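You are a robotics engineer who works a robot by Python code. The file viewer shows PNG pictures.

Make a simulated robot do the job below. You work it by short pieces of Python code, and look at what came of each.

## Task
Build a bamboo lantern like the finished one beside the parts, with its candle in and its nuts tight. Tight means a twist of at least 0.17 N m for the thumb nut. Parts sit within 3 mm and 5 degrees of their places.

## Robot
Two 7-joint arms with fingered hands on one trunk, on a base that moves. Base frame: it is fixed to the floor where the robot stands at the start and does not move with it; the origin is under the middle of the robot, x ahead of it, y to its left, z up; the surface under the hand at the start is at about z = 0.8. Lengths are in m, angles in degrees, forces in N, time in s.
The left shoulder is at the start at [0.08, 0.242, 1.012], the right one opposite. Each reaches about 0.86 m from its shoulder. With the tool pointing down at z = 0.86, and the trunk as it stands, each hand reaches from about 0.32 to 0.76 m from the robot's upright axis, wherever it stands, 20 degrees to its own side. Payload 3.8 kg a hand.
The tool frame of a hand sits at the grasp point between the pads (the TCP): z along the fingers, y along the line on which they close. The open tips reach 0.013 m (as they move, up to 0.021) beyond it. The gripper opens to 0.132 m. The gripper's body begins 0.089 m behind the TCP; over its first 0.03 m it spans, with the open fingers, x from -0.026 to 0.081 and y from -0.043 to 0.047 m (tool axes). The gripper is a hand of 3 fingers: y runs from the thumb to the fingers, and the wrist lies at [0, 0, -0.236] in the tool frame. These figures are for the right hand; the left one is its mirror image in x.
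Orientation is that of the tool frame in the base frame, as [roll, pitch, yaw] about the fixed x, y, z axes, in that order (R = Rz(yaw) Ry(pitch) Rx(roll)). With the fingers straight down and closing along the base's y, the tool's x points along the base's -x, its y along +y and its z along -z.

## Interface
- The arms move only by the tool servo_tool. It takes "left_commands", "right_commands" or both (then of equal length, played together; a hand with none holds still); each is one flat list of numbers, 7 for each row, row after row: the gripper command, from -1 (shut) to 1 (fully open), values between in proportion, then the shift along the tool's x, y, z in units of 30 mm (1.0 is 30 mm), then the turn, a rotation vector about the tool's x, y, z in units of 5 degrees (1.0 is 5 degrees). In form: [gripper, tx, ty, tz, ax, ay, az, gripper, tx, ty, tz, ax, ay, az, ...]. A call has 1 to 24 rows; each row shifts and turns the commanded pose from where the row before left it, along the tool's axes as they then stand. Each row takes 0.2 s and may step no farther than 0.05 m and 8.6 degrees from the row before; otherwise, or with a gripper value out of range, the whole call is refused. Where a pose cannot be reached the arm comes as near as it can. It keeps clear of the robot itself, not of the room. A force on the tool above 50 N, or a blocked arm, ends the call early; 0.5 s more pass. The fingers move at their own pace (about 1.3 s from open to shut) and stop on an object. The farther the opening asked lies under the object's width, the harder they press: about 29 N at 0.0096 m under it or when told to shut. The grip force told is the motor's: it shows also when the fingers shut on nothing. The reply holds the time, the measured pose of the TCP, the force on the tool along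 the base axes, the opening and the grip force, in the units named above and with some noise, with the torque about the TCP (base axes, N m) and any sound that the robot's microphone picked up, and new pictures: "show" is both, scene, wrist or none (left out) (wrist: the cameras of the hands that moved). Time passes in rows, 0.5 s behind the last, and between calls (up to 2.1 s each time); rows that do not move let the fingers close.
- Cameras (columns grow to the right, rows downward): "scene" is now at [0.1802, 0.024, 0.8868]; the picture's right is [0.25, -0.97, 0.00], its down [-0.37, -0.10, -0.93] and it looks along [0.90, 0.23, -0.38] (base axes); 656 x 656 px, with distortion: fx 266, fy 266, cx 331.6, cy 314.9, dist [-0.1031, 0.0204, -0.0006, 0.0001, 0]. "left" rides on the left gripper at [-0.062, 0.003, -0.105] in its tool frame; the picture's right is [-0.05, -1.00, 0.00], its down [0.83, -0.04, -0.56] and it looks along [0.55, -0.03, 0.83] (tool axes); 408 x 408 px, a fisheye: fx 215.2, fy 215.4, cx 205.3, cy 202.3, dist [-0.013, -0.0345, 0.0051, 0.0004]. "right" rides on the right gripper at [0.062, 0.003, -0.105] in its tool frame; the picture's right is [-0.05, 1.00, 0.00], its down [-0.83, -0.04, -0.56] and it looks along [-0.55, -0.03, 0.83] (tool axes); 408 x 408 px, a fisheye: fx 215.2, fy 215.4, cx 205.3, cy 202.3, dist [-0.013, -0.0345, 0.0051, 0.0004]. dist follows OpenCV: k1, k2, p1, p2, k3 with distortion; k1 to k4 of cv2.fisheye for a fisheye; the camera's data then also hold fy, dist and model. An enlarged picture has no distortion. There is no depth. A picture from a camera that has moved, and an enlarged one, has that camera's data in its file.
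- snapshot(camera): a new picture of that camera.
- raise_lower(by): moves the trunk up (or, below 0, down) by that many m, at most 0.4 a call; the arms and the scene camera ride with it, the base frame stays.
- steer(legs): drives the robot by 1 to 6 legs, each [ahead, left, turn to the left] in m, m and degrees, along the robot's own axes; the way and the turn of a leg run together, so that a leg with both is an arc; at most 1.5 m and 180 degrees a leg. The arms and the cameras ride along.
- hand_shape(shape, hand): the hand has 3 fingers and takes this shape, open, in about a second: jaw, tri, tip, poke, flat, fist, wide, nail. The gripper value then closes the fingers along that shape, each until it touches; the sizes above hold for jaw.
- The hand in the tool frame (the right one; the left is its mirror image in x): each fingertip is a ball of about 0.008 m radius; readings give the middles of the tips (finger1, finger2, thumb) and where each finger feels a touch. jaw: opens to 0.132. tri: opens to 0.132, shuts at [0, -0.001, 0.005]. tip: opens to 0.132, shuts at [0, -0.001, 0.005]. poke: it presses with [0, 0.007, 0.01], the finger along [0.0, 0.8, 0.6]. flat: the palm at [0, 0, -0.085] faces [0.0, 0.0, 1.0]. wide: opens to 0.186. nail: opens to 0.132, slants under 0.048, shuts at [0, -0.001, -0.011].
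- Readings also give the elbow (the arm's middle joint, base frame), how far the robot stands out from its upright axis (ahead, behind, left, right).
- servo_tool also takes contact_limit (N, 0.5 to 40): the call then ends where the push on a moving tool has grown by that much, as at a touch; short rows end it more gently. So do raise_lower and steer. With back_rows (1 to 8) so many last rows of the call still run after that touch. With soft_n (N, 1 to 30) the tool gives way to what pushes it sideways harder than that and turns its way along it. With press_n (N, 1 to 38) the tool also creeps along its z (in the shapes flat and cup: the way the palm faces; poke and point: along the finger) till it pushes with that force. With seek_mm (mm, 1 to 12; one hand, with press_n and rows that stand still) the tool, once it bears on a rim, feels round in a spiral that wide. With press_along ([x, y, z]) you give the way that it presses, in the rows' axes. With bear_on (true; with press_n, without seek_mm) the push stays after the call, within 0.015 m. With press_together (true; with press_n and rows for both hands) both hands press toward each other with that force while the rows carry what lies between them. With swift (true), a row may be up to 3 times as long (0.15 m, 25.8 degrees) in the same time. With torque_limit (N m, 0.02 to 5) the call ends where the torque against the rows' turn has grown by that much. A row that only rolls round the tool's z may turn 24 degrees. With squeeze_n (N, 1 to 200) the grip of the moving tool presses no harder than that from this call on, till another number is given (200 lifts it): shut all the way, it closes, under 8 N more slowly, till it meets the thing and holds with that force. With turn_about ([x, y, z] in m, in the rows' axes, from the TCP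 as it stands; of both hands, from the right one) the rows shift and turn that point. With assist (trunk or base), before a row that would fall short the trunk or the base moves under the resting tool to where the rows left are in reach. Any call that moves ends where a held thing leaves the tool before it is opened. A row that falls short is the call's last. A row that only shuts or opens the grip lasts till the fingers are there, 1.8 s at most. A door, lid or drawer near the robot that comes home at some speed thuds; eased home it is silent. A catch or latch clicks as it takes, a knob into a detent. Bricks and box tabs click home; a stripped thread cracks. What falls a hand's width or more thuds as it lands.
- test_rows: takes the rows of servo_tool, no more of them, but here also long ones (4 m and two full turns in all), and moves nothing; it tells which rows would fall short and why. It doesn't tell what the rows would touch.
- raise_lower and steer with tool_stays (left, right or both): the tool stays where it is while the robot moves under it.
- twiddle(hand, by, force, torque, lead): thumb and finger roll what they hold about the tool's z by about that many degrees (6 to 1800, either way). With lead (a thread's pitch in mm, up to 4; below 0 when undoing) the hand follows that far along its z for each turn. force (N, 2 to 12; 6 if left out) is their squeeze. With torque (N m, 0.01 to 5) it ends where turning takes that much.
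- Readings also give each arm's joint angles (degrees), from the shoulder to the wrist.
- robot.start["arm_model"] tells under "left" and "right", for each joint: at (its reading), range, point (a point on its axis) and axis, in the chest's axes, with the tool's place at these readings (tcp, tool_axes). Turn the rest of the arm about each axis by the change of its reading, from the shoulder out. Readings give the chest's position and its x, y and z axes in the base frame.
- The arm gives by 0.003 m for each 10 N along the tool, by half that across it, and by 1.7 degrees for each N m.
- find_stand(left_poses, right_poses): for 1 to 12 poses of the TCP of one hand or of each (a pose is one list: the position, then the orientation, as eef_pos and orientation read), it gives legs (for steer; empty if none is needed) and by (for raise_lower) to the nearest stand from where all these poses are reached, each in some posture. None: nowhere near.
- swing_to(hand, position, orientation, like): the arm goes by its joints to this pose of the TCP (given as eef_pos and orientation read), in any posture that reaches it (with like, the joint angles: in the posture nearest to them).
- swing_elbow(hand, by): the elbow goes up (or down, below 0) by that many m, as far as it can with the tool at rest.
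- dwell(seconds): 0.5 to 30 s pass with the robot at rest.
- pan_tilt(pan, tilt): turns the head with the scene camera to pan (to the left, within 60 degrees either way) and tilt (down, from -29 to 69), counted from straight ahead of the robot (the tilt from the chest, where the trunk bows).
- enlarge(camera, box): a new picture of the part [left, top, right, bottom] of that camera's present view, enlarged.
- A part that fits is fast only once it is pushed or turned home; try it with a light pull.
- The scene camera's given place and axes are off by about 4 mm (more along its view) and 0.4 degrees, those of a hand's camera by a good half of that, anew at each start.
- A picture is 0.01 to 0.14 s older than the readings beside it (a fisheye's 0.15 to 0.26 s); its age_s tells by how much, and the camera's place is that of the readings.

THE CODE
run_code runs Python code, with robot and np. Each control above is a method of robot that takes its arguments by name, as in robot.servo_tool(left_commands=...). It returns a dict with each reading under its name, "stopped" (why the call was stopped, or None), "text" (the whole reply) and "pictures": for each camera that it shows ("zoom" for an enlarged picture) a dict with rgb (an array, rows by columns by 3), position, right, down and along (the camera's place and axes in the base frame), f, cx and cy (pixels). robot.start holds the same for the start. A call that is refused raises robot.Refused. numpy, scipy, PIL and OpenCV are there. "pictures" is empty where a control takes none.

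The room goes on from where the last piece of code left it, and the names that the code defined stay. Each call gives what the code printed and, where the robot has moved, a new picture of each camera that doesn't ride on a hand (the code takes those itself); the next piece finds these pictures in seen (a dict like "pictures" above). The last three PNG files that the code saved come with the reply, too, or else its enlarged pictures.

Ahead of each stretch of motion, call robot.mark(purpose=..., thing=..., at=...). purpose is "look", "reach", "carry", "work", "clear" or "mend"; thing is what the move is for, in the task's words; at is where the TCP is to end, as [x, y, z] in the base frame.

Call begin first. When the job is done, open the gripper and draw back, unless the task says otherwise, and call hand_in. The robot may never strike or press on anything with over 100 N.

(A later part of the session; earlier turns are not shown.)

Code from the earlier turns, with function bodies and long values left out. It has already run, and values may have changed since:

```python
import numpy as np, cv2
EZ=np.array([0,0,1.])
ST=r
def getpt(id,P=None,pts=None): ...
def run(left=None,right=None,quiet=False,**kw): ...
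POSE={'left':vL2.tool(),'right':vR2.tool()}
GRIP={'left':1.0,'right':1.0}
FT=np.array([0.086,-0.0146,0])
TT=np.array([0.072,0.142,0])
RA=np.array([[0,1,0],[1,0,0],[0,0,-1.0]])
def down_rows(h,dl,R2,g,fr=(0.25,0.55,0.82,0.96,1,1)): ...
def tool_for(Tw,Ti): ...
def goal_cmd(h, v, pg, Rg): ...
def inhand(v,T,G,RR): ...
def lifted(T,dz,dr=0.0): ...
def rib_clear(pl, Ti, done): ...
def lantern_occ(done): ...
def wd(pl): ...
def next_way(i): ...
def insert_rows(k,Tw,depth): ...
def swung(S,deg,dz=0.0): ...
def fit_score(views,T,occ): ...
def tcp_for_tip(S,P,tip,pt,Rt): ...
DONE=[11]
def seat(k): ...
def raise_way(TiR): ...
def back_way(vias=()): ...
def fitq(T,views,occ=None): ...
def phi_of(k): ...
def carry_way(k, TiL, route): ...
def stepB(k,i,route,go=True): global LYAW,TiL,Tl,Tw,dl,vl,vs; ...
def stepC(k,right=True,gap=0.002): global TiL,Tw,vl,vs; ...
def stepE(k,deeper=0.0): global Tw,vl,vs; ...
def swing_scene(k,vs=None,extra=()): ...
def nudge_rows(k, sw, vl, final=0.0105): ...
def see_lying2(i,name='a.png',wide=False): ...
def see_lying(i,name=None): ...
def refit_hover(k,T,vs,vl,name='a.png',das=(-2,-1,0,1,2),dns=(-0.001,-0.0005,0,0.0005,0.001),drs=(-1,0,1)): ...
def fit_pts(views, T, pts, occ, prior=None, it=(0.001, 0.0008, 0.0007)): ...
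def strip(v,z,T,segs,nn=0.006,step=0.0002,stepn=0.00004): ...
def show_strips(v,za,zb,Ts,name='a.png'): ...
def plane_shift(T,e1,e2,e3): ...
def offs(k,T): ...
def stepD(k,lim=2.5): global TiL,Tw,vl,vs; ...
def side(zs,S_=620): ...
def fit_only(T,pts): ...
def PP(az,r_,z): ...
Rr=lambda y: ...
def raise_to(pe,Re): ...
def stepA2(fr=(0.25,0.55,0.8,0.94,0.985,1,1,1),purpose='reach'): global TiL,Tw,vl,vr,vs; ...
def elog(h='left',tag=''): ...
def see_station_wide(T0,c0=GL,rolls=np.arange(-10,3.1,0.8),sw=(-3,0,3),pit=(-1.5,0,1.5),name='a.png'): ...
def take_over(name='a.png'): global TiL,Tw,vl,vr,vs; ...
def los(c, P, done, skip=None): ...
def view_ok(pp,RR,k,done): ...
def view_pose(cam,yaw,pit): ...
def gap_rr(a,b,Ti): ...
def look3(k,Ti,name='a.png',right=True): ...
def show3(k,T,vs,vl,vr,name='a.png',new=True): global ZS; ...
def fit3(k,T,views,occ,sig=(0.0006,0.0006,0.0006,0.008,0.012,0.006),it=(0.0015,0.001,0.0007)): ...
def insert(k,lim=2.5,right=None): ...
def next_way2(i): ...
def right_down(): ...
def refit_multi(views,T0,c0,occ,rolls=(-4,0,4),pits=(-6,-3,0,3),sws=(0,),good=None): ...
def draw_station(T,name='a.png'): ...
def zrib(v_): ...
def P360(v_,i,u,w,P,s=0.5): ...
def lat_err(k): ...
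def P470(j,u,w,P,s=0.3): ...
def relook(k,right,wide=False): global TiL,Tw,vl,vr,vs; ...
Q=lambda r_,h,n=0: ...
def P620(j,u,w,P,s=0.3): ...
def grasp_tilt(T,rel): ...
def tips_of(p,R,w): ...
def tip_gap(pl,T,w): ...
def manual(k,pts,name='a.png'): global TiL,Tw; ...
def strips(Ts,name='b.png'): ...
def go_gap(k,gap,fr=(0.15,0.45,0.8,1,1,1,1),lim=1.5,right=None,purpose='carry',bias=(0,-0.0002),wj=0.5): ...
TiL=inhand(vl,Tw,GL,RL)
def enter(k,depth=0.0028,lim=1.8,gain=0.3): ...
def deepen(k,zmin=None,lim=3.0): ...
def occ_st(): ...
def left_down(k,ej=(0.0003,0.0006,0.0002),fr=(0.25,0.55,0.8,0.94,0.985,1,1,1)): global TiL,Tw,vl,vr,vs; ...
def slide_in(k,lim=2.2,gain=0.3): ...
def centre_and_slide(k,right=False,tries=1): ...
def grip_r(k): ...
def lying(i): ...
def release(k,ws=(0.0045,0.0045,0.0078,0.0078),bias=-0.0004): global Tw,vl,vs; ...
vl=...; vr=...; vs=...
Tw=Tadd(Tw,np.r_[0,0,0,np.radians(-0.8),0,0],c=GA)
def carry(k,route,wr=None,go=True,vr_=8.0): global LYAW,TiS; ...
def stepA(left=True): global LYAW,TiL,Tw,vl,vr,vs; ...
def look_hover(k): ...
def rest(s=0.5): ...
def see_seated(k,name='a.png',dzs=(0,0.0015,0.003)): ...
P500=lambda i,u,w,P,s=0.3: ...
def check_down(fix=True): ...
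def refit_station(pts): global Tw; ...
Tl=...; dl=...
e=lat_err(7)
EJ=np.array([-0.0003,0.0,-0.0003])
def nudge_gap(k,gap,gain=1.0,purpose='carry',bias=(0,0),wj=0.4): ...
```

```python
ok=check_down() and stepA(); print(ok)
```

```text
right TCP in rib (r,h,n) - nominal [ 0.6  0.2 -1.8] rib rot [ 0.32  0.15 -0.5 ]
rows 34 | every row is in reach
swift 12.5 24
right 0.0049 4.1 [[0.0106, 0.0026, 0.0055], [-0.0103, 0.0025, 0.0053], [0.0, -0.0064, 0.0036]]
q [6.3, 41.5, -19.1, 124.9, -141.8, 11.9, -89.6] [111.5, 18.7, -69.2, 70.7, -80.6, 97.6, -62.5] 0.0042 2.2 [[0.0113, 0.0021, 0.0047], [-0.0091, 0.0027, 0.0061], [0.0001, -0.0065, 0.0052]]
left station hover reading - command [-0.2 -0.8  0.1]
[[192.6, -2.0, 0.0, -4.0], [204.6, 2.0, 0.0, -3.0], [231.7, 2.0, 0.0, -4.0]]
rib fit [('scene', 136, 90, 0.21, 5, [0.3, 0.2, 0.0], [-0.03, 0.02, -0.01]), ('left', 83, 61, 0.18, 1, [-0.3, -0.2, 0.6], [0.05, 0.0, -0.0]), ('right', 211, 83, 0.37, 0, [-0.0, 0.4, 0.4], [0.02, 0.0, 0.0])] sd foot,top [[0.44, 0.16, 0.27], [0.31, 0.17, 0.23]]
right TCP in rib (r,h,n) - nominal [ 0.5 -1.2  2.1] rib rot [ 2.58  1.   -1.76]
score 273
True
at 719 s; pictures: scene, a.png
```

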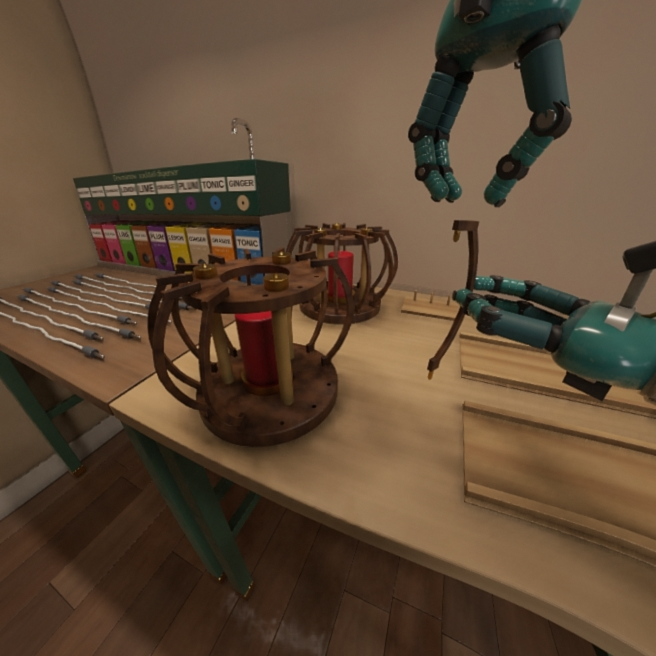

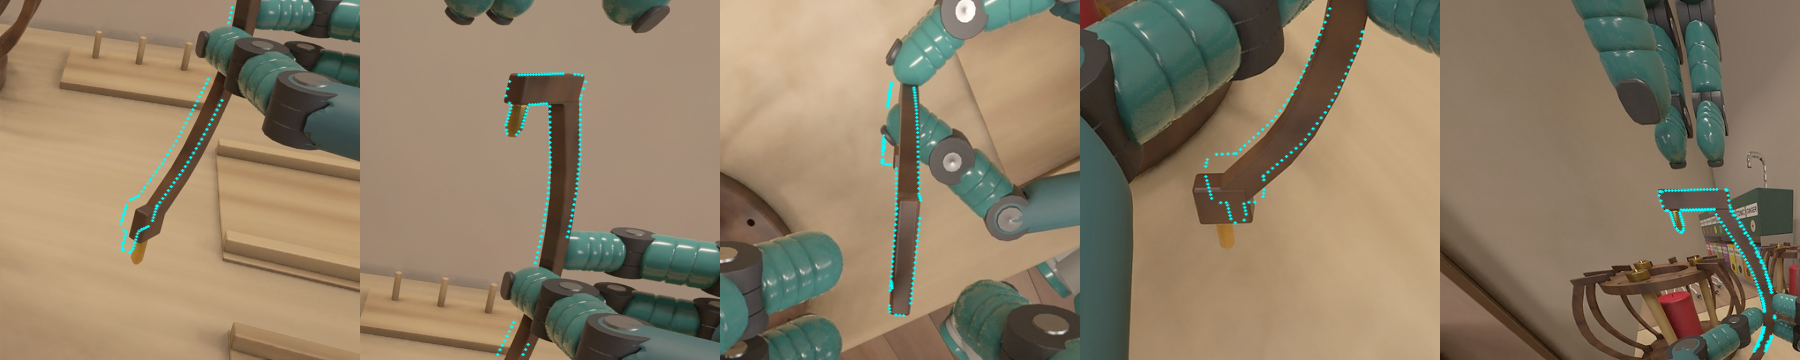

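```python
refit_station([P360(vs,0,135,262,FT),P360(vs,1,150,136,TT),P360(vr,0,149,247,FT),P360(vr,1,239,231,TT),P360(vl,0,181,314,(0.0678,0.1604,0)),P360(vl,0,190,201,(0.1028,0.1604,0))])
```

```text
[ 1.4  1.5  0.8  0.8 -0.5 -2.4  0.5  0.2 -0.6  0.7 -0.   0.1]
rib fit [('scene', 206, 193, 0.15, 5, [0.2, 0.0, -0.1], [0.02, 0.0, -0.01]), ('left', 130, 126, 0.06, 1, [-0.4, 0.1, 0.4], [0.01, 0.02, 0.0]), ('right', 266, 191, 0.22, 0, [-0.1, 1.3, 0.7], [0.0, -0.02, -0.01])] sd foot,top [[0.21, 0.16, 0.18], [0.22, 0.16, 0.21]]
right TCP in rib (r,h,n) - nominal [ 1.  -0.6 -1. ] rib rot [ 0.18  1.78 -2.73]
score 459
at 719 s; pictures: a.png
```

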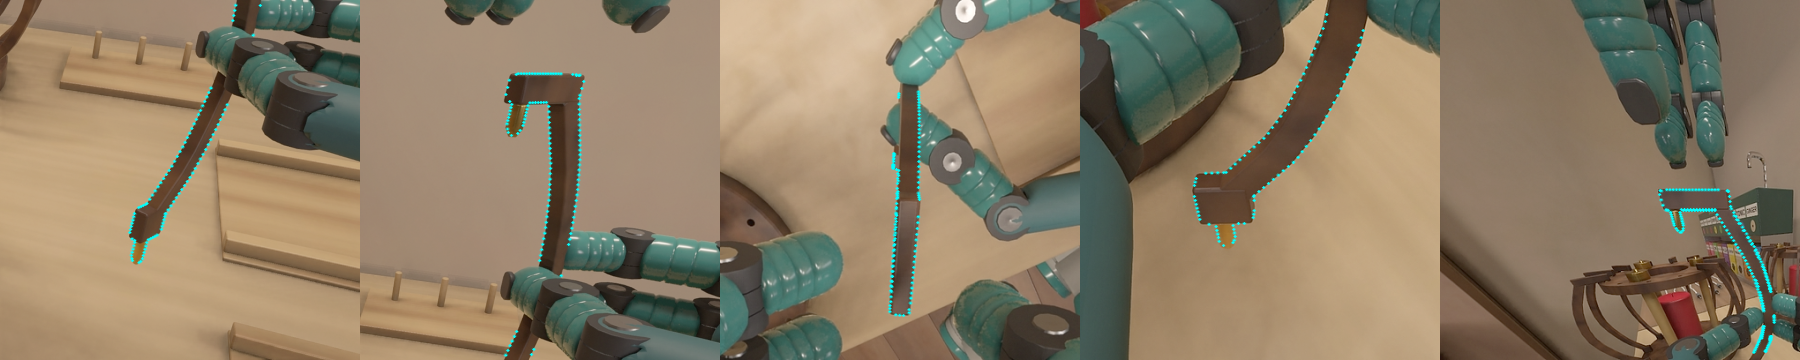

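```python
def grip_r(k): return 0.0882 if k in (0,4,8) else 0.0868
ok=left_down(8); print(ok)
if ok: ok=take_over(); print(ok)
R8=[(-95,0.168,0.022),(-113,0.142,0.013),(-124,0.118,0.007),(-129,0.104,0.003)]
if ok: carry(8,R8,next_way(10),go=False)
```

```text
rows 8 | every row is in reach
left grasp reading - command [-1.   0.4 -0.5]
rib fit [('scene', 208, 191, 0.16, 5, [0.2, 0.1, -0.1], [0.01, 0.01, -0.01]), ('left', 136, 130, 0.06, 2, [-0.0, -0.0, 0.5], [0.02, 0.0, 0.01]), ('right', 229, 157, 0.16, 0, [-0.1, 1.1, 0.8], [0.01, -0.03, -0.01])] sd foot,top [[0.23, 0.16, 0.18], [0.24, 0.16, 0.2]]
left TCP in rib (r,h,n) - nominal [ 0.3 -0.1  0.4] rib rot [ 0.14  0.01 -0.03]
off target [ 0.1 -0.7  0.1] score 413
True
left 0.0004 11.9 [[-0.0098, 0.0028, 0.0054], [0.0124, 0.0046, 0.0054], [0.0011, -0.002, 0.0039]] [0.5, 0.4, 0.2] [-0.1, -1.1, 0.3]
[[241.2, -1.8, -2.0, 0.0], [270.3, -3.4, 0.0, -1.0], [307.3, -1.8, -2.0, -1.0]]
rib fit [('scene', 178, 167, 0.16, 5, [0.1, 0.0, 0.0], [-0.01, -0.0, -0.01]), ('left', 160, 158, 0.07, 1, [-0.0, 0.3, -0.1], [0.05, -0.01, -0.01]), ('right', 271, 160, 0.23, 0, [0.2, 1.3, 0.6], [0.0, 0.01, -0.0])] sd foot,top [[0.2, 0.16, 0.19], [0.21, 0.16, 0.21]]
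left TCP in rib (r,h,n) - nominal [-0.1 -0.6  1. ] rib rot [-1.8  -3.04 -1.05]
[[-0.0118, 0.0091, 0.006], [0.0124, 0.0102, 0.0051], [0.0002, -0.0088, 0.0041]] [[-0.0105, 0.0033, 0.0058], [0.0122, 0.0049, 0.0049], [-0.0001, -0.002, 0.005]] 0.0002 11.7
True
bow 0.0
21 [67, 67, 65, 62, 59, 56, 53, 51, 48, 46, 43, 41, 36, 27, 19, 8, 6, 5, 5, 5, 5] [8, 22, 40, 61, 83, 110] 8
rows 21 | every row is in reach
at 724 s; pictures: scene, a.png
```

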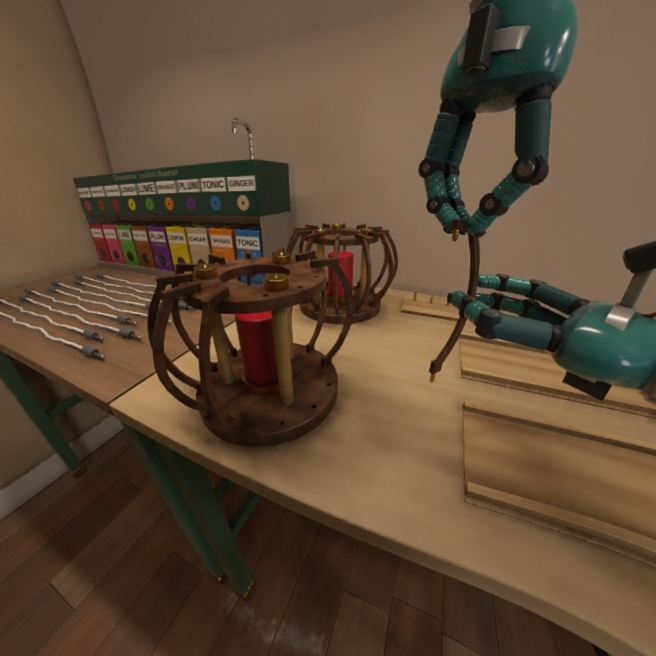

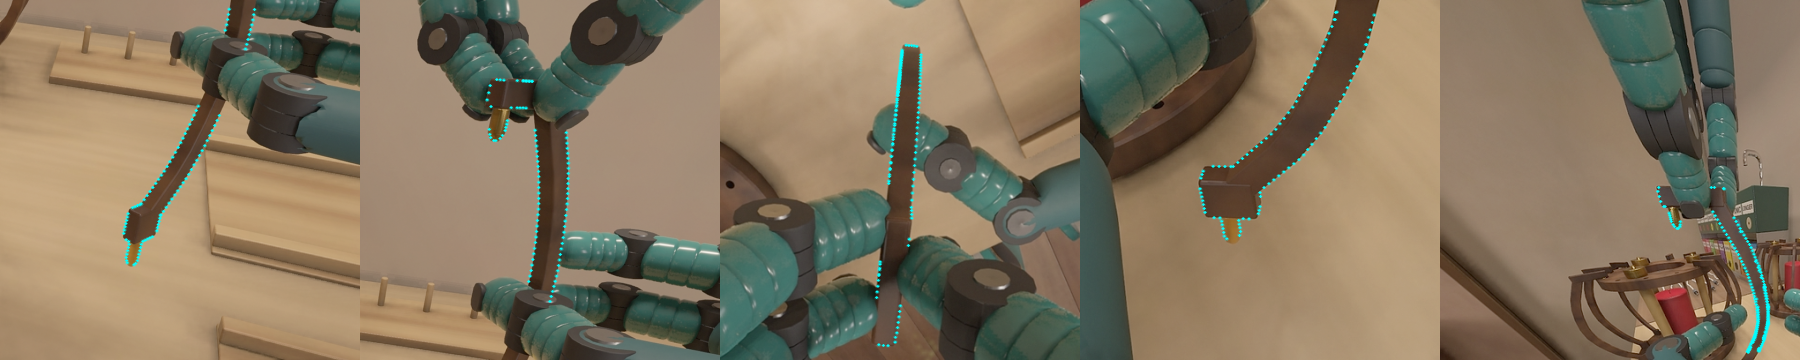

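```python
ok=carry(8,R8,next_way(10)); print(ok); rest(); Tl,dl=see_lying2(10,'b.png'); relook(8,False,wide=True); lat_err(8)
```

```text
bow 0.0
21 [67, 67, 65, 62, 59, 56, 53, 51, 48, 46, 43, 41, 36, 27, 19, 8, 6, 5, 5, 5, 5] [8, 22, 40, 61, 83, 110] 8
rows 21 | every row is in reach
None q [92.1, 48.5, -65.0, 110.0, -84.5, 93.7, -159.9] [[-0.0118, 0.0091, 0.006], [0.0124, 0.0102, 0.0051], [0.0002, -0.0088, 0.0041]] 0.0005 11.7
left hover reading - command [-0.4  0.8  0.5]
True
[(167, 0, 0, 0.0), (133, -1.5, 0, 0.0), (126, 0, 0, 1.5), (123, -1.5, 0, 1.5), (93, -1.5, 0, -1.5)]
rib fit [('right', 297, 169, 0.2, 0, [0.0, 0.0, 0.0], [0.0, 0.0, 0.0])] sd foot,top [[0.08, 0.06, 0.2], [0.07, 0.06, 0.22]]
vs nominal [0.7 0.3 0.2] [ 0.29  0.05 -0.27] score 218.0557147914958
lantern moved [-0. -0.] mm -0.0 deg; rms 0.32 [('Lh', 2, [0.8, 0.1, 0.2], [0.0, -0.02, 0.0])]
foot [-0.   6.2  0.6] top [ 0.1 10.8  0.2] deg [-0.15 -0.12 -0.02]
[[142.4, -0.5, 0.0, 1.0], [147.7, -0.5, 0.0, 0.0], [157.9, -0.5, 0.0, 0.5]]
cost 20.0 pts [-0.3 -0.   0.   0.1 -0.5  0.1]
foot [1.6 6.1 1.7] top [ 0.1 10.6  0.1] deg [-0.52 -1.01  0.59]
left TCP in rib (r,h,n) - nominal [ 0.1 -0.6  1. ] rib rot [-2.2  -3.92 -0.44]
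score 206
at 729 s; pictures: scene, b.png, a.png
```

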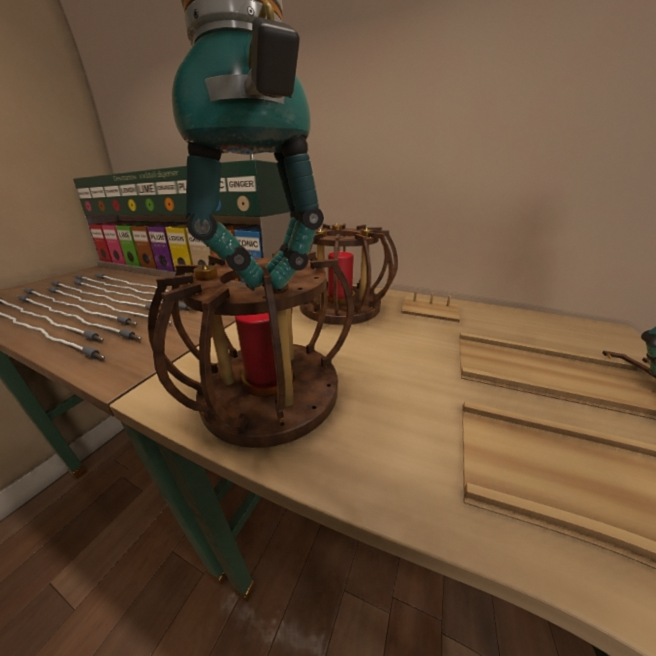

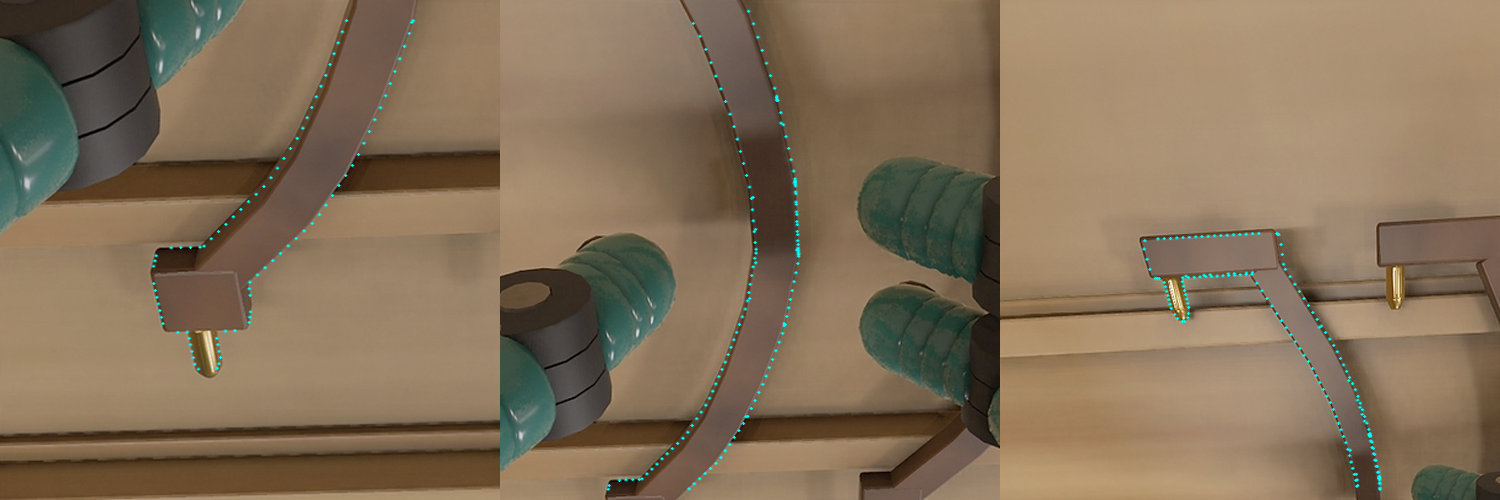

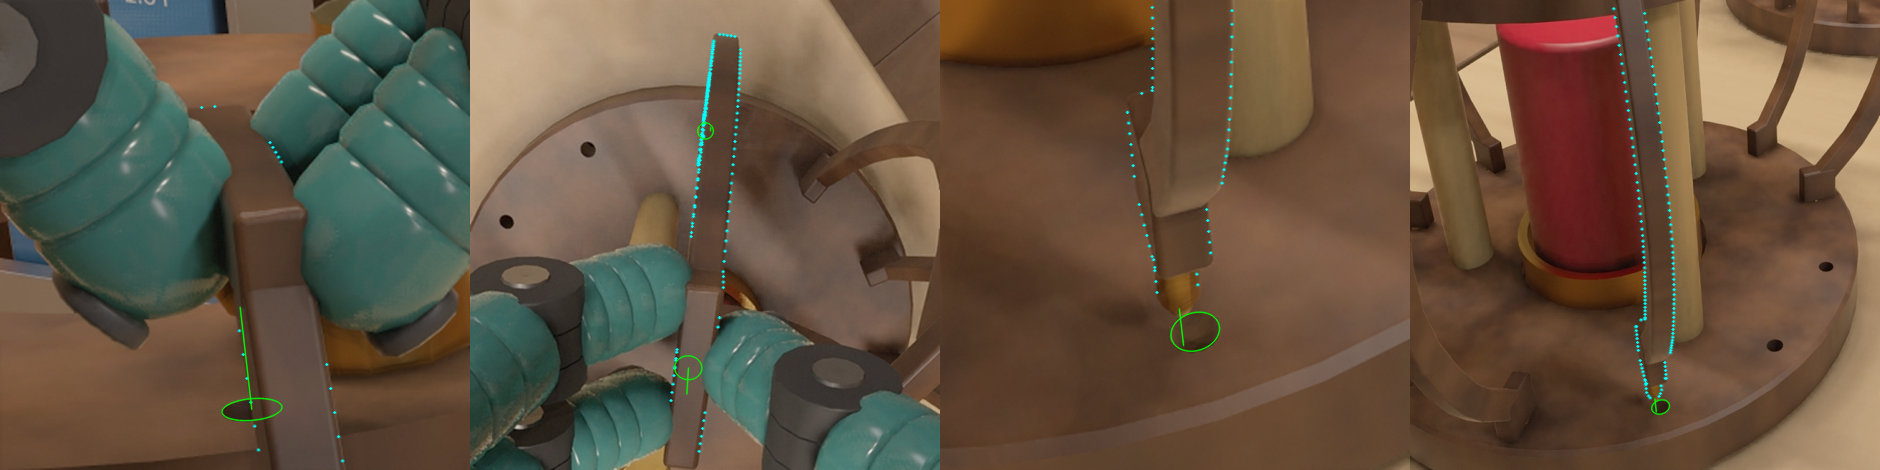

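```python
go_gap(8,0.002,fr=(0.2,0.55,0.85,1,1,1),right=down_rows('right',dl-0.0005*EZ,Tl[1]@RA,GRIP['right']),bias=(0,0),wj=0.4,lim=2.0); relook(8,False); lat_err(8)
```

```text
None [-0.1, 0.1, 0.2] [[-0.0118, 0.0091, 0.006], [0.0124, 0.0102, 0.0051], [0.0002, -0.0088, 0.0041]] 0.0006 11.4
left gap reading - command [-0.1 -0.5 -0.4]
lantern moved [-0. -0.] mm -0.0 deg; rms 0.58 [('Lh', 2, [1.1, 0.6, 0.7], [0.01, -0.03, 0.01])]
foot [-0.6  2.  -0.4] top [-0.3  6.6  0.2] deg [ 0.22 -0.05 -0.07]
cost 23.9 pts [-0.2  0.1  0.3  0.  -0.2  0.2]
foot [-0.6  2.1 -0.3] top [-0.5  6.7  0.3] deg [ 0.23 -0.19 -0.02]
left TCP in rib (r,h,n) - nominal [ 0.3 -0.7  0.8] rib rot [-2.19 -4.06 -0.38]
score 197
at 730 s; pictures: scene, a.png
```

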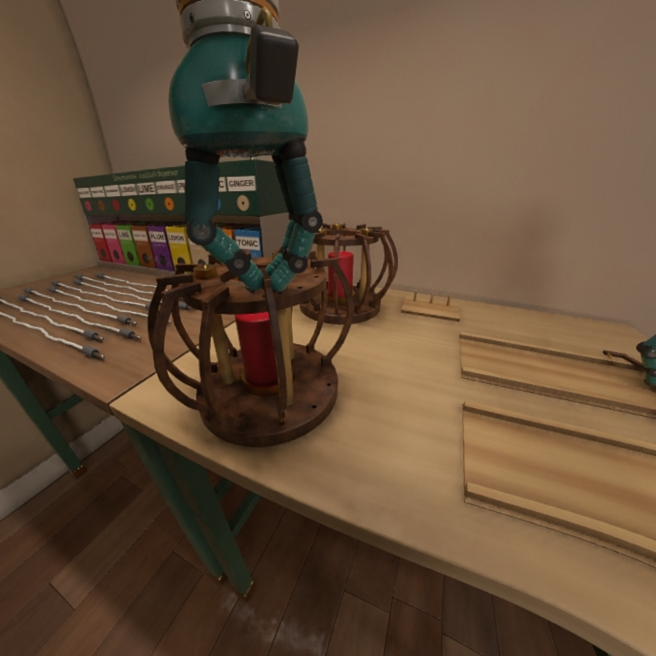

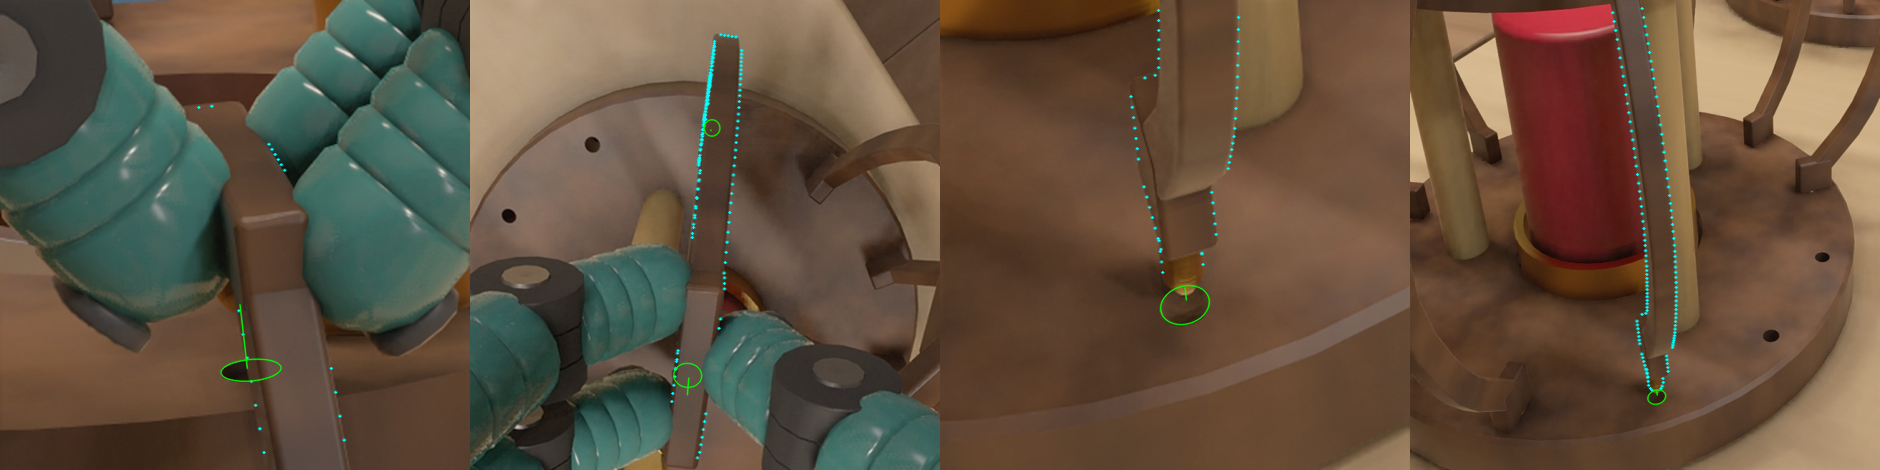

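```python
centre_and_slide(8)
```

```text
slide 0.0104 None [0.5, 0.3, -0.6] [[-0.0119, 0.0058, 0.006], [0.0123, 0.0082, 0.0038], [-0.0002, -0.006, 0.0031]] 0.0004
left in reading - command [-0.9  0.3  1.1]
lantern moved [-0. -0.] mm -0.0 deg; rms 0.36 [('Lh', 2, [0.6, 0.6, 0.2], [0.01, -0.01, 0.01])]
foot [-0.1 -7.9 -0.2] top [ 0.1 -3.3  0.6] deg [ 0.32 -0.19 -0.03]
cost 27.4 pts [ 0.2  0.4  0.3 -0.4 -2.2 -0.2]
foot [-0.2 -7.7  0.6] top [ 0.2 -3.   0.5] deg [ 0.12 -1.69 -0.1 ]
left TCP in rib (r,h,n) - nominal [ 0.1 -0.9  0.6] rib rot [-2.39 -5.56 -0.42]
score 154
at 732 s; pictures: scene, a.png
```

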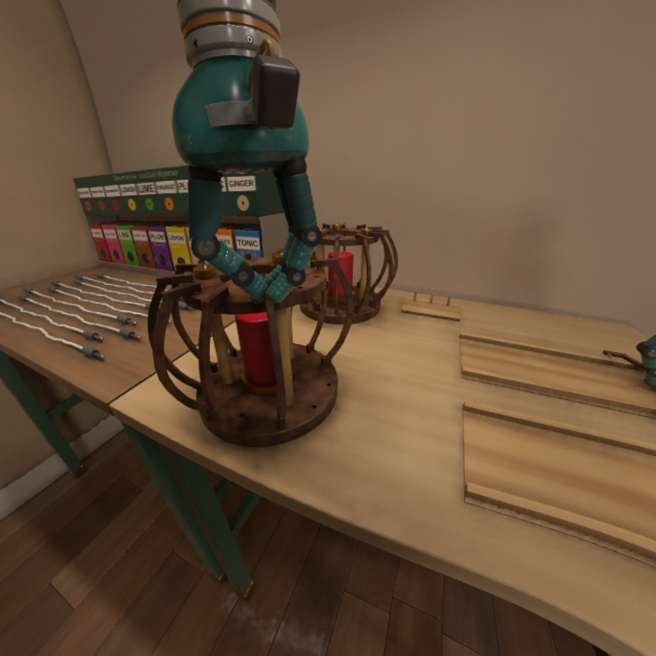

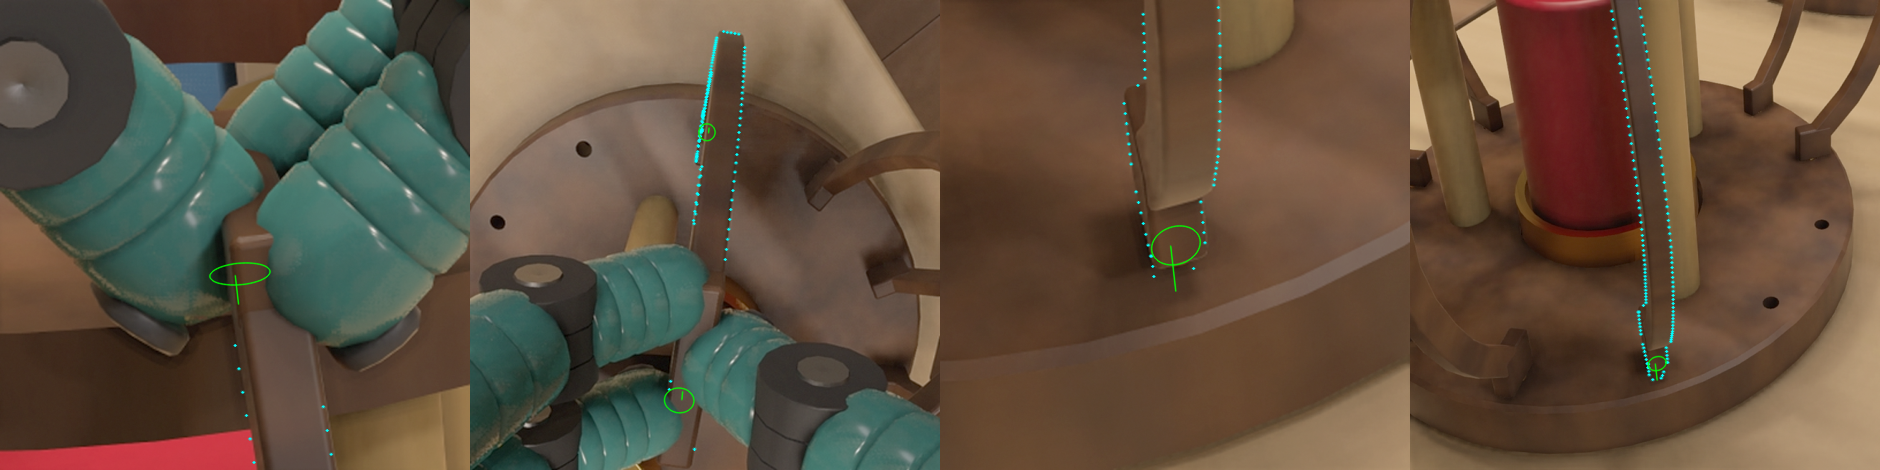

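```python
release(8)
```

```text
lat [-1.9 -1.1 -1.8] None [0.9, 0.4, 0.0] None
lantern moved [-0.  0.] mm -0.0 deg; rms 0.30 [('Lh', 2, [0.5, -0.6, 0.1], [-0.01, -0.01, -0.0])]
rib fit [('scene', 173, 149, 0.1, 4, [0.1, -0.1, 0.0], [-0.01, -0.01, 0.01]), ('left', 198, 173, 0.15, 2, [0.5, -0.6, 0.4], [-0.0, 0.0, -0.02])] sd foot,top [[0.29, 0.22, 0.15], [0.24, 0.21, 0.14]]
off seat: top pin (r,h,n) [0.  0.5 0.2] foot [0.2 0.5 0. ] deg [-0.1  2.2  0.1]
8 scene swing [-0.2  1.8 -0.1] [-0.1  0.1 -0.6] [25, 65, 49, 39, 25, 23, 37, 68, 47, 47, 48, 36, 27]
at 735 s; pictures: scene, a.png
```

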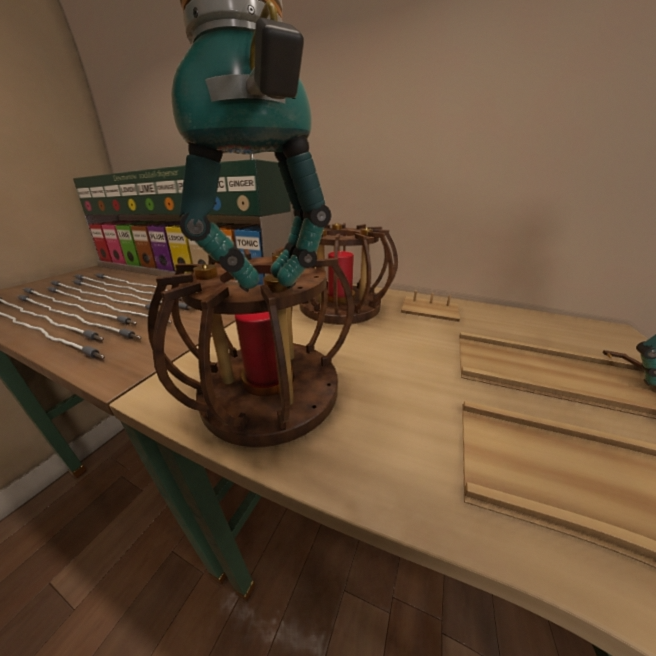

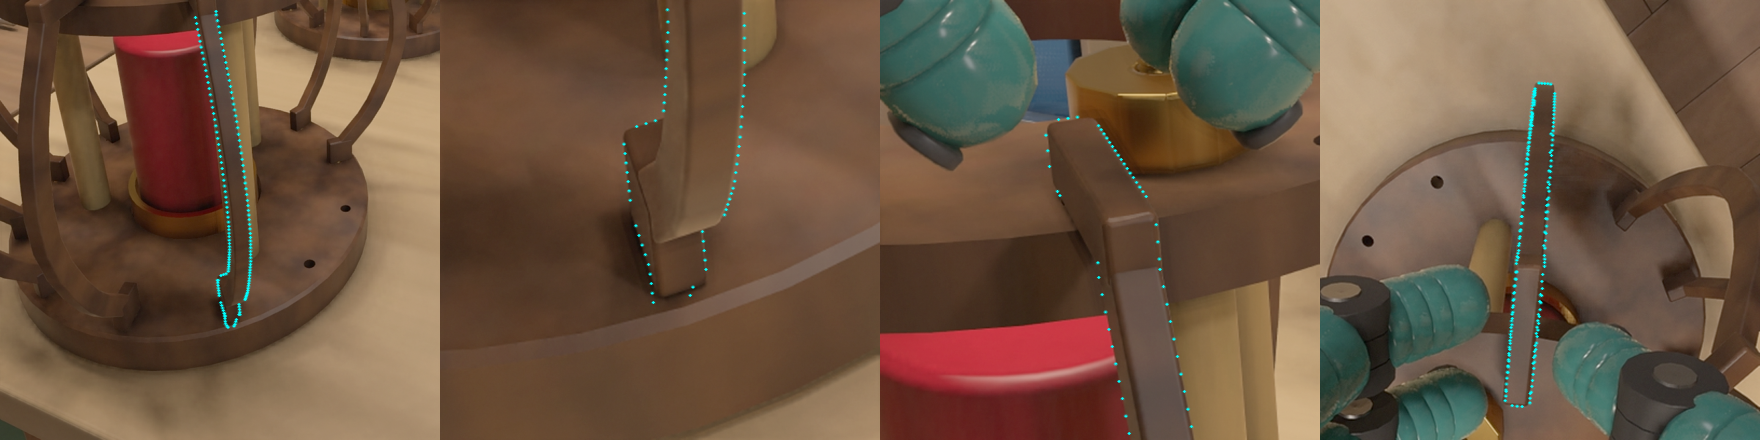

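```python
print(DONE); r_=check_down() and stepA(); print(r_)
```

```text
[11, 3, 2, 1, 0, 4, 5, 6, 7, 8]
right TCP in rib (r,h,n) - nominal [1.1 0.1 0.3] rib rot [ 0.43  0.2  -0.04]
depth corrected [-0.1  0.7 -0.8]
right TCP in rib (r,h,n) - nominal [ 0.8  0.4 -0.1] rib rot [ 0.64  0.23 -0.23]
rows 20 | every row is in reach
right 0.0064 8.8 [[0.0105, 0.003, 0.0046], [-0.0094, 0.0044, 0.0053], [0.0006, -0.0048, 0.0042]]
q [5.8, 40.8, -19.2, 124.9, -141.8, 11.9, -90.3] [111.7, 19.1, -70.1, 70.6, -79.4, 96.7, -62.8] 0.0068 10.0 [[0.0113, 0.0034, 0.0037], [-0.0101, 0.0045, 0.0053], [0.0006, -0.005, 0.0038]]
left station hover reading - command [-0.1  0.3  1. ]
[[190.7, 0.0, 0.0, 0.0], [193.6, -2.0, 0.0, -1.0], [233.0, 3.0, 0.0, -1.0]]
rib fit [('scene', 140, 94, 0.21, 4, [0.3, 0.2, 0.0], [-0.02, 0.02, -0.0]), ('left', 110, 63, 0.26, 1, [-0.2, -0.8, 0.5], [0.06, -0.02, -0.01]), ('right', 217, 113, 0.29, 0, [0.3, 2.1, 1.4], [-0.0, 0.01, -0.01])] sd foot,top [[0.32, 0.19, 0.25], [0.29, 0.19, 0.22]]
right TCP in rib (r,h,n) - nominal [-0.2 -0.1  0.2] rib rot [ 2.99  0.91 -0.87]
score 300
True
at 741 s; pictures: scene, a.png
```

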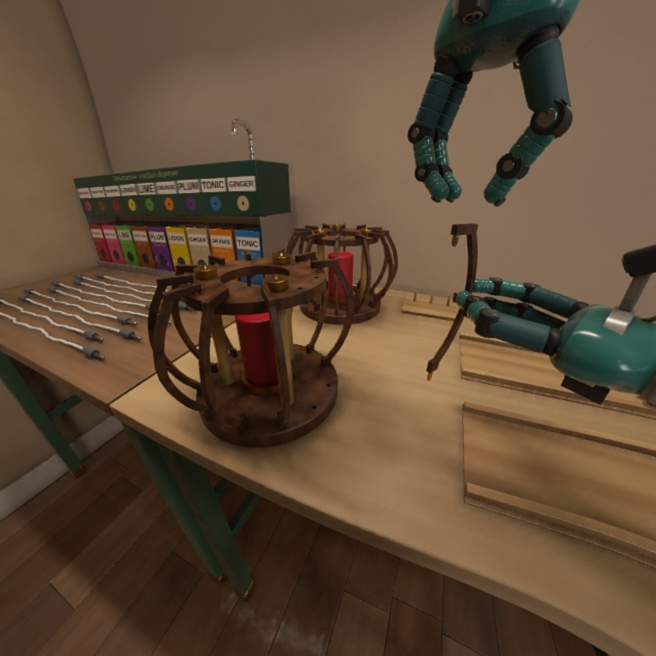

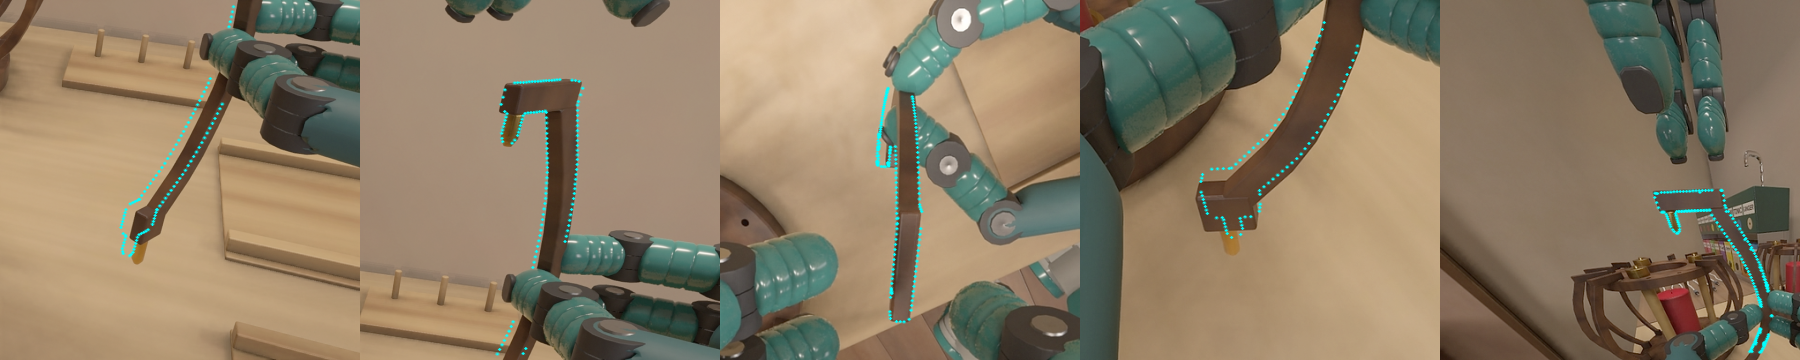

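```python
refit_station([P360(vs,0,137,262,FT),P360(vs,1,150,146,TT),P360(vr,0,152,253,FT),P360(vr,1,237,233,TT),P360(vl,0,181,321,(0.0678,0.1604,0)),P360(vl,0,190,213,(0.1028,0.1604,0))])
```

```text
[ 1.   2.5 -1.5  1.1  0.5 -2.3 -0.7 -1.8  0.8 -0.4  0.1 -0.8]
rib fit [('scene', 204, 193, 0.16, 4, [0.2, 0.0, -0.1], [0.01, 0.01, -0.0]), ('left', 123, 109, 0.07, 1, [-0.1, -0.8, 0.7], [-0.01, 0.01, -0.0]), ('right', 261, 176, 0.17, 0, [0.1, 1.8, 0.9], [0.01, -0.02, -0.01])] sd foot,top [[0.2, 0.17, 0.18], [0.22, 0.17, 0.21]]
right TCP in rib (r,h,n) - nominal [-0.1 -0.7 -1.3] rib rot [ 1.09  1.6  -0.85]
score 447
at 741 s; pictures: a.png
```

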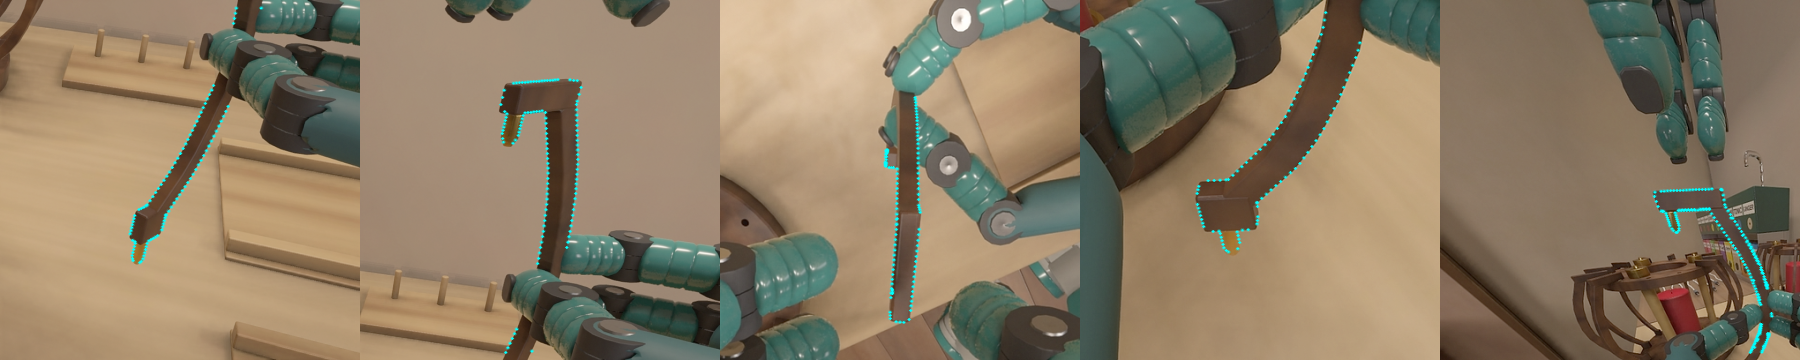

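```python
r_=left_down(10); print(r_)
```

```text
rows 8 | every row is in reach
left grasp reading - command [-0.4  0.8 -0.3]
rib fit [('scene', 198, 187, 0.13, 4, [0.0, -0.0, 0.0], [0.01, 0.01, -0.01]), ('left', 113, 111, 0.05, 1, [0.4, 0.0, 0.2], [0.01, -0.0, -0.01]), ('right', 217, 147, 0.16, 0, [0.4, 1.6, 1.0], [0.01, -0.02, -0.01])] sd foot,top [[0.2, 0.17, 0.17], [0.23, 0.17, 0.2]]
left TCP in rib (r,h,n) - nominal [-0.8  0.3 -1.4] rib rot [1.1  0.21 0.12]
off target [ 0.4 -0.3 -1.7] score 388
True
at 744 s; pictures: scene, a.png
```

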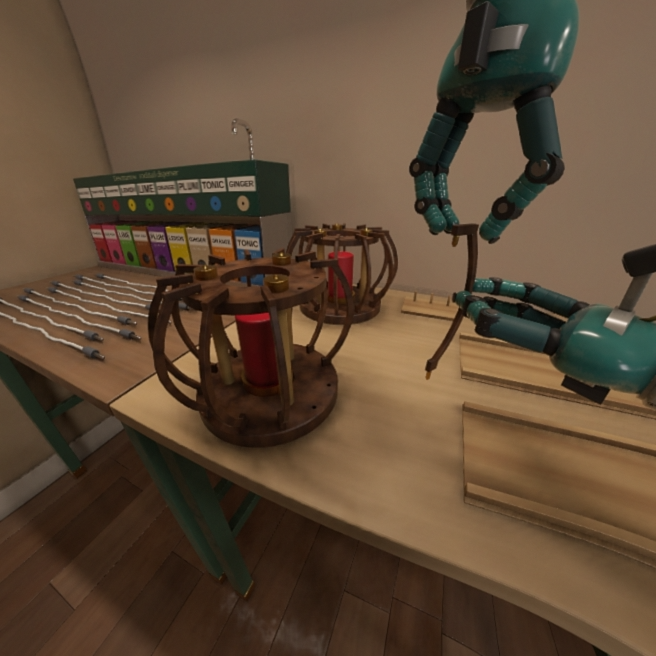

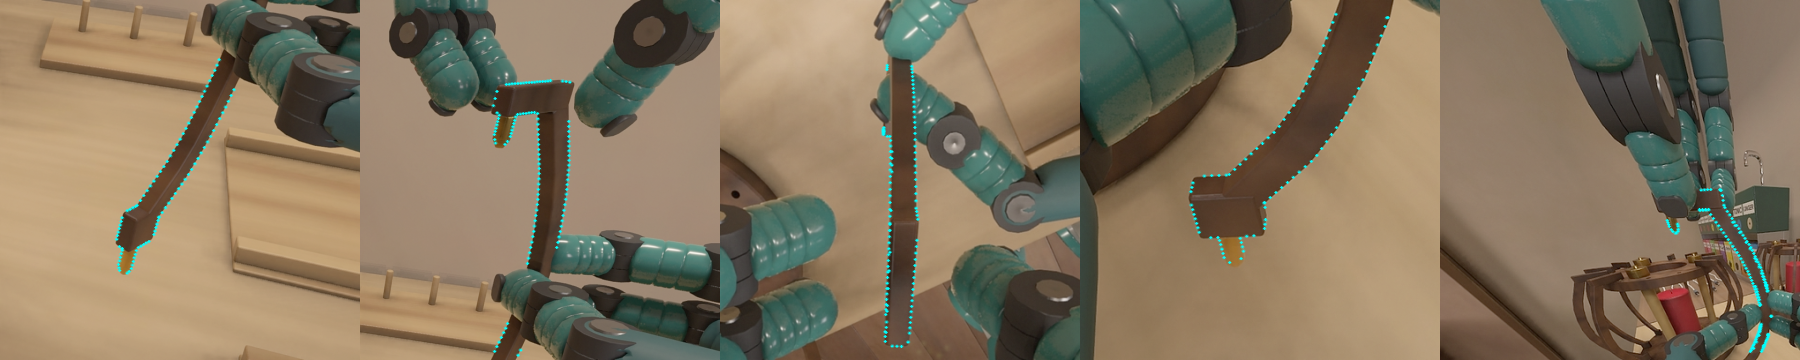

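```python
r_=take_over(); print(r_)
```

```text
left 0.0021 11.4 [[-0.0126, 0.0036, 0.0049], [0.0108, 0.0022, 0.0055], [0.0006, -0.0046, 0.0039]] [-1.0, 0.3, 0.1] [0.3, 0.2, -0.6]
[[177.6, -1.0, 0.0, 1.0], [183.4, -2.6, 0.0, 0.0], [187.9, -1.0, 0.0, 0.0]]
rib fit [('scene', 103, 75, 0.18, 4, [-0.0, -0.1, 0.1], [-0.01, -0.0, 0.01]), ('left', 170, 107, 0.16, 1, [0.1, -0.1, -0.4], [0.03, 0.01, -0.03]), ('right', 281, 165, 0.21, 0, [0.7, 2.3, 0.6], [0.02, -0.02, -0.01])] sd foot,top [[0.3, 0.21, 0.42], [0.26, 0.21, 0.22]]
left TCP in rib (r,h,n) - nominal [-0.9  0.5 -0.7] rib rot [-0.99  2.23  0.46]
[[-0.0127, 0.0091, 0.0044], [0.0117, 0.0077, 0.0052], [-0.0001, -0.0103, 0.0041]] [[-0.012, 0.003, 0.0046], [0.011, 0.0023, 0.0052], [0.0001, -0.0036, 0.0033]] 0.0022 12.1
True
at 747 s; pictures: scene, a.png
```

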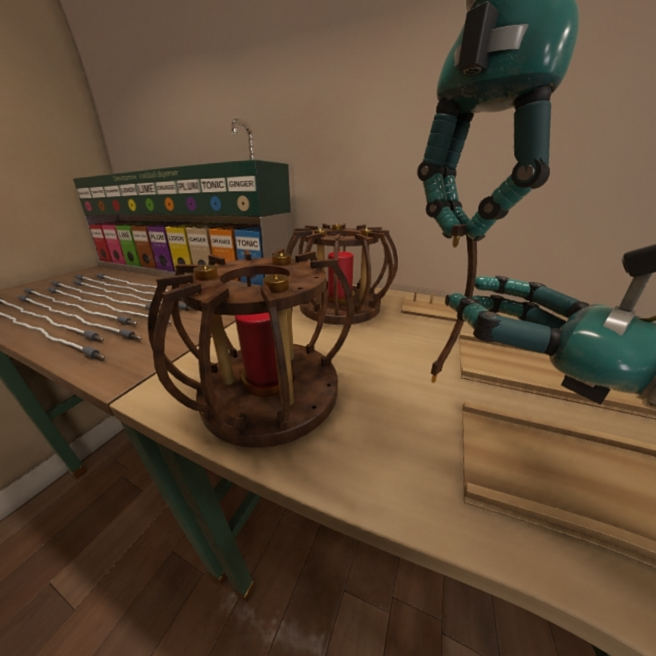

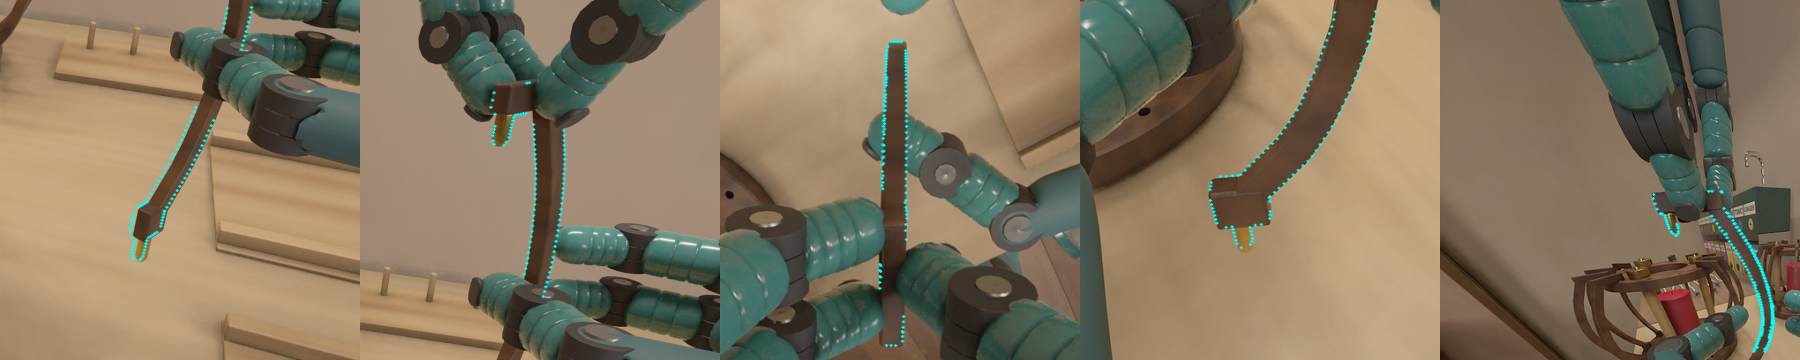

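```python
R10=[(-73,0.165,0.016),(-71,0.128,0.007),(-70,0.104,0.003)]
carry(10,R10,next_way(11),go=False)
```

```text
bow 0.0
21 [64, 64, 64, 63, 58, 52, 47, 43, 40, 38, 36, 30, 21, 13, 7, 6, 6, 6, 6, 6, 6] [9, 17, 35, 66, 98, 125] 9
rows 21 | every row is in reach
at 747 s; pictures: scene
```

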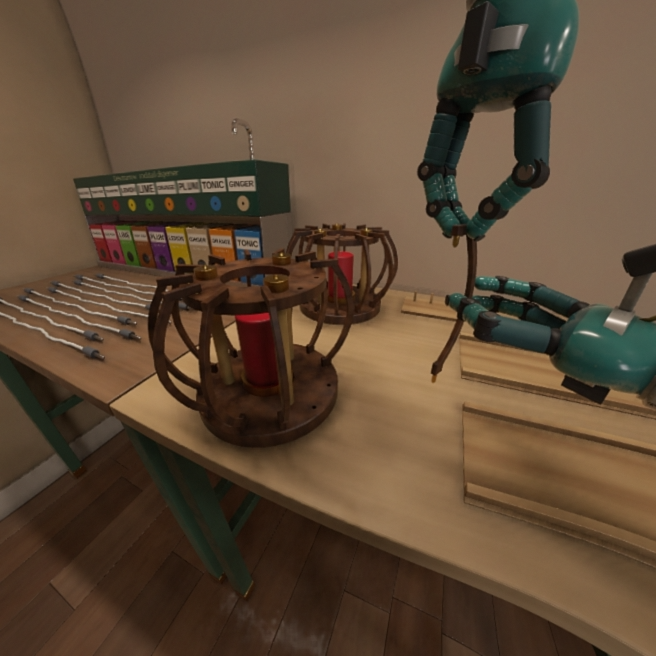

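```python
R10=[(-69,0.165,0.016),(-70,0.128,0.007),(-70,0.104,0.003)]
ok=carry(10,R10,next_way(11)); print(ok); rest(); Tl,dl=see_lying2(11,'b.png'); relook(10,False,wide=True); lat_err(10)
```

```text
bow 0.0
21 [64, 64, 64, 63, 58, 52, 47, 44, 40, 38, 36, 30, 21, 13, 7, 6, 6, 6, 6, 6, 6] [9, 17, 35, 66, 99, 127] 9
rows 21 | every row is in reach
None q [100.6, 36.7, -72.8, 87.2, -84.6, 92.0, -114.5] [[-0.0127, 0.0091, 0.0044], [0.0125, 0.0083, 0.0061], [-0.0001, -0.0103, 0.0041]] 0.0021 12.0
left hover reading - command [-1.4 -0.7  0.5]
True
[(168, -1.5, 0, 0.0), (153, 0, 0, 0.0), (100, 1.5, 0, 0.0), (99, -1.5, 0, -1.5), (93, -1.5, 0, 1.5)]
rib fit [('right', 295, 185, 0.16, 0, [0.0, 0.0, 0.0], [0.0, 0.0, 0.0])] sd foot,top [[0.09, 0.07, 0.2], [0.08, 0.06, 0.23]]
vs nominal [ 0.4  0.8 -0.4] [ 0.21  0.03 -0.38] score 222.71432366247132
lantern moved [-0. -0.] mm -0.0 deg; rms 0.19 [('Lh', 1, [0.4, 0.1, -0.1], [0.0, -0.01, -0.0])]
foot [-0.1  5.9  0.8] top [ 0.3 10.6  0.9] deg [ 0.04  0.02 -0.12]
[[214.6, -1.5, 0.0, 0.5], [231.6, -1.0, 0.0, 0.5], [233.0, -0.5, 0.0, 0.5]]
cost 29.0 pts [-0.2  0.3 -0.1 -0.5  0.   0. ]
foot [1.3 6.2 3.7] top [ 0.3 10.8  1.2] deg [-0.92  0.1   0.4 ]
left TCP in rib (r,h,n) - nominal [-0.7  0.3 -0.6] rib rot [-1.94  2.3   1.  ]
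score 251
at 752 s; pictures: scene, b.png, a.png
```

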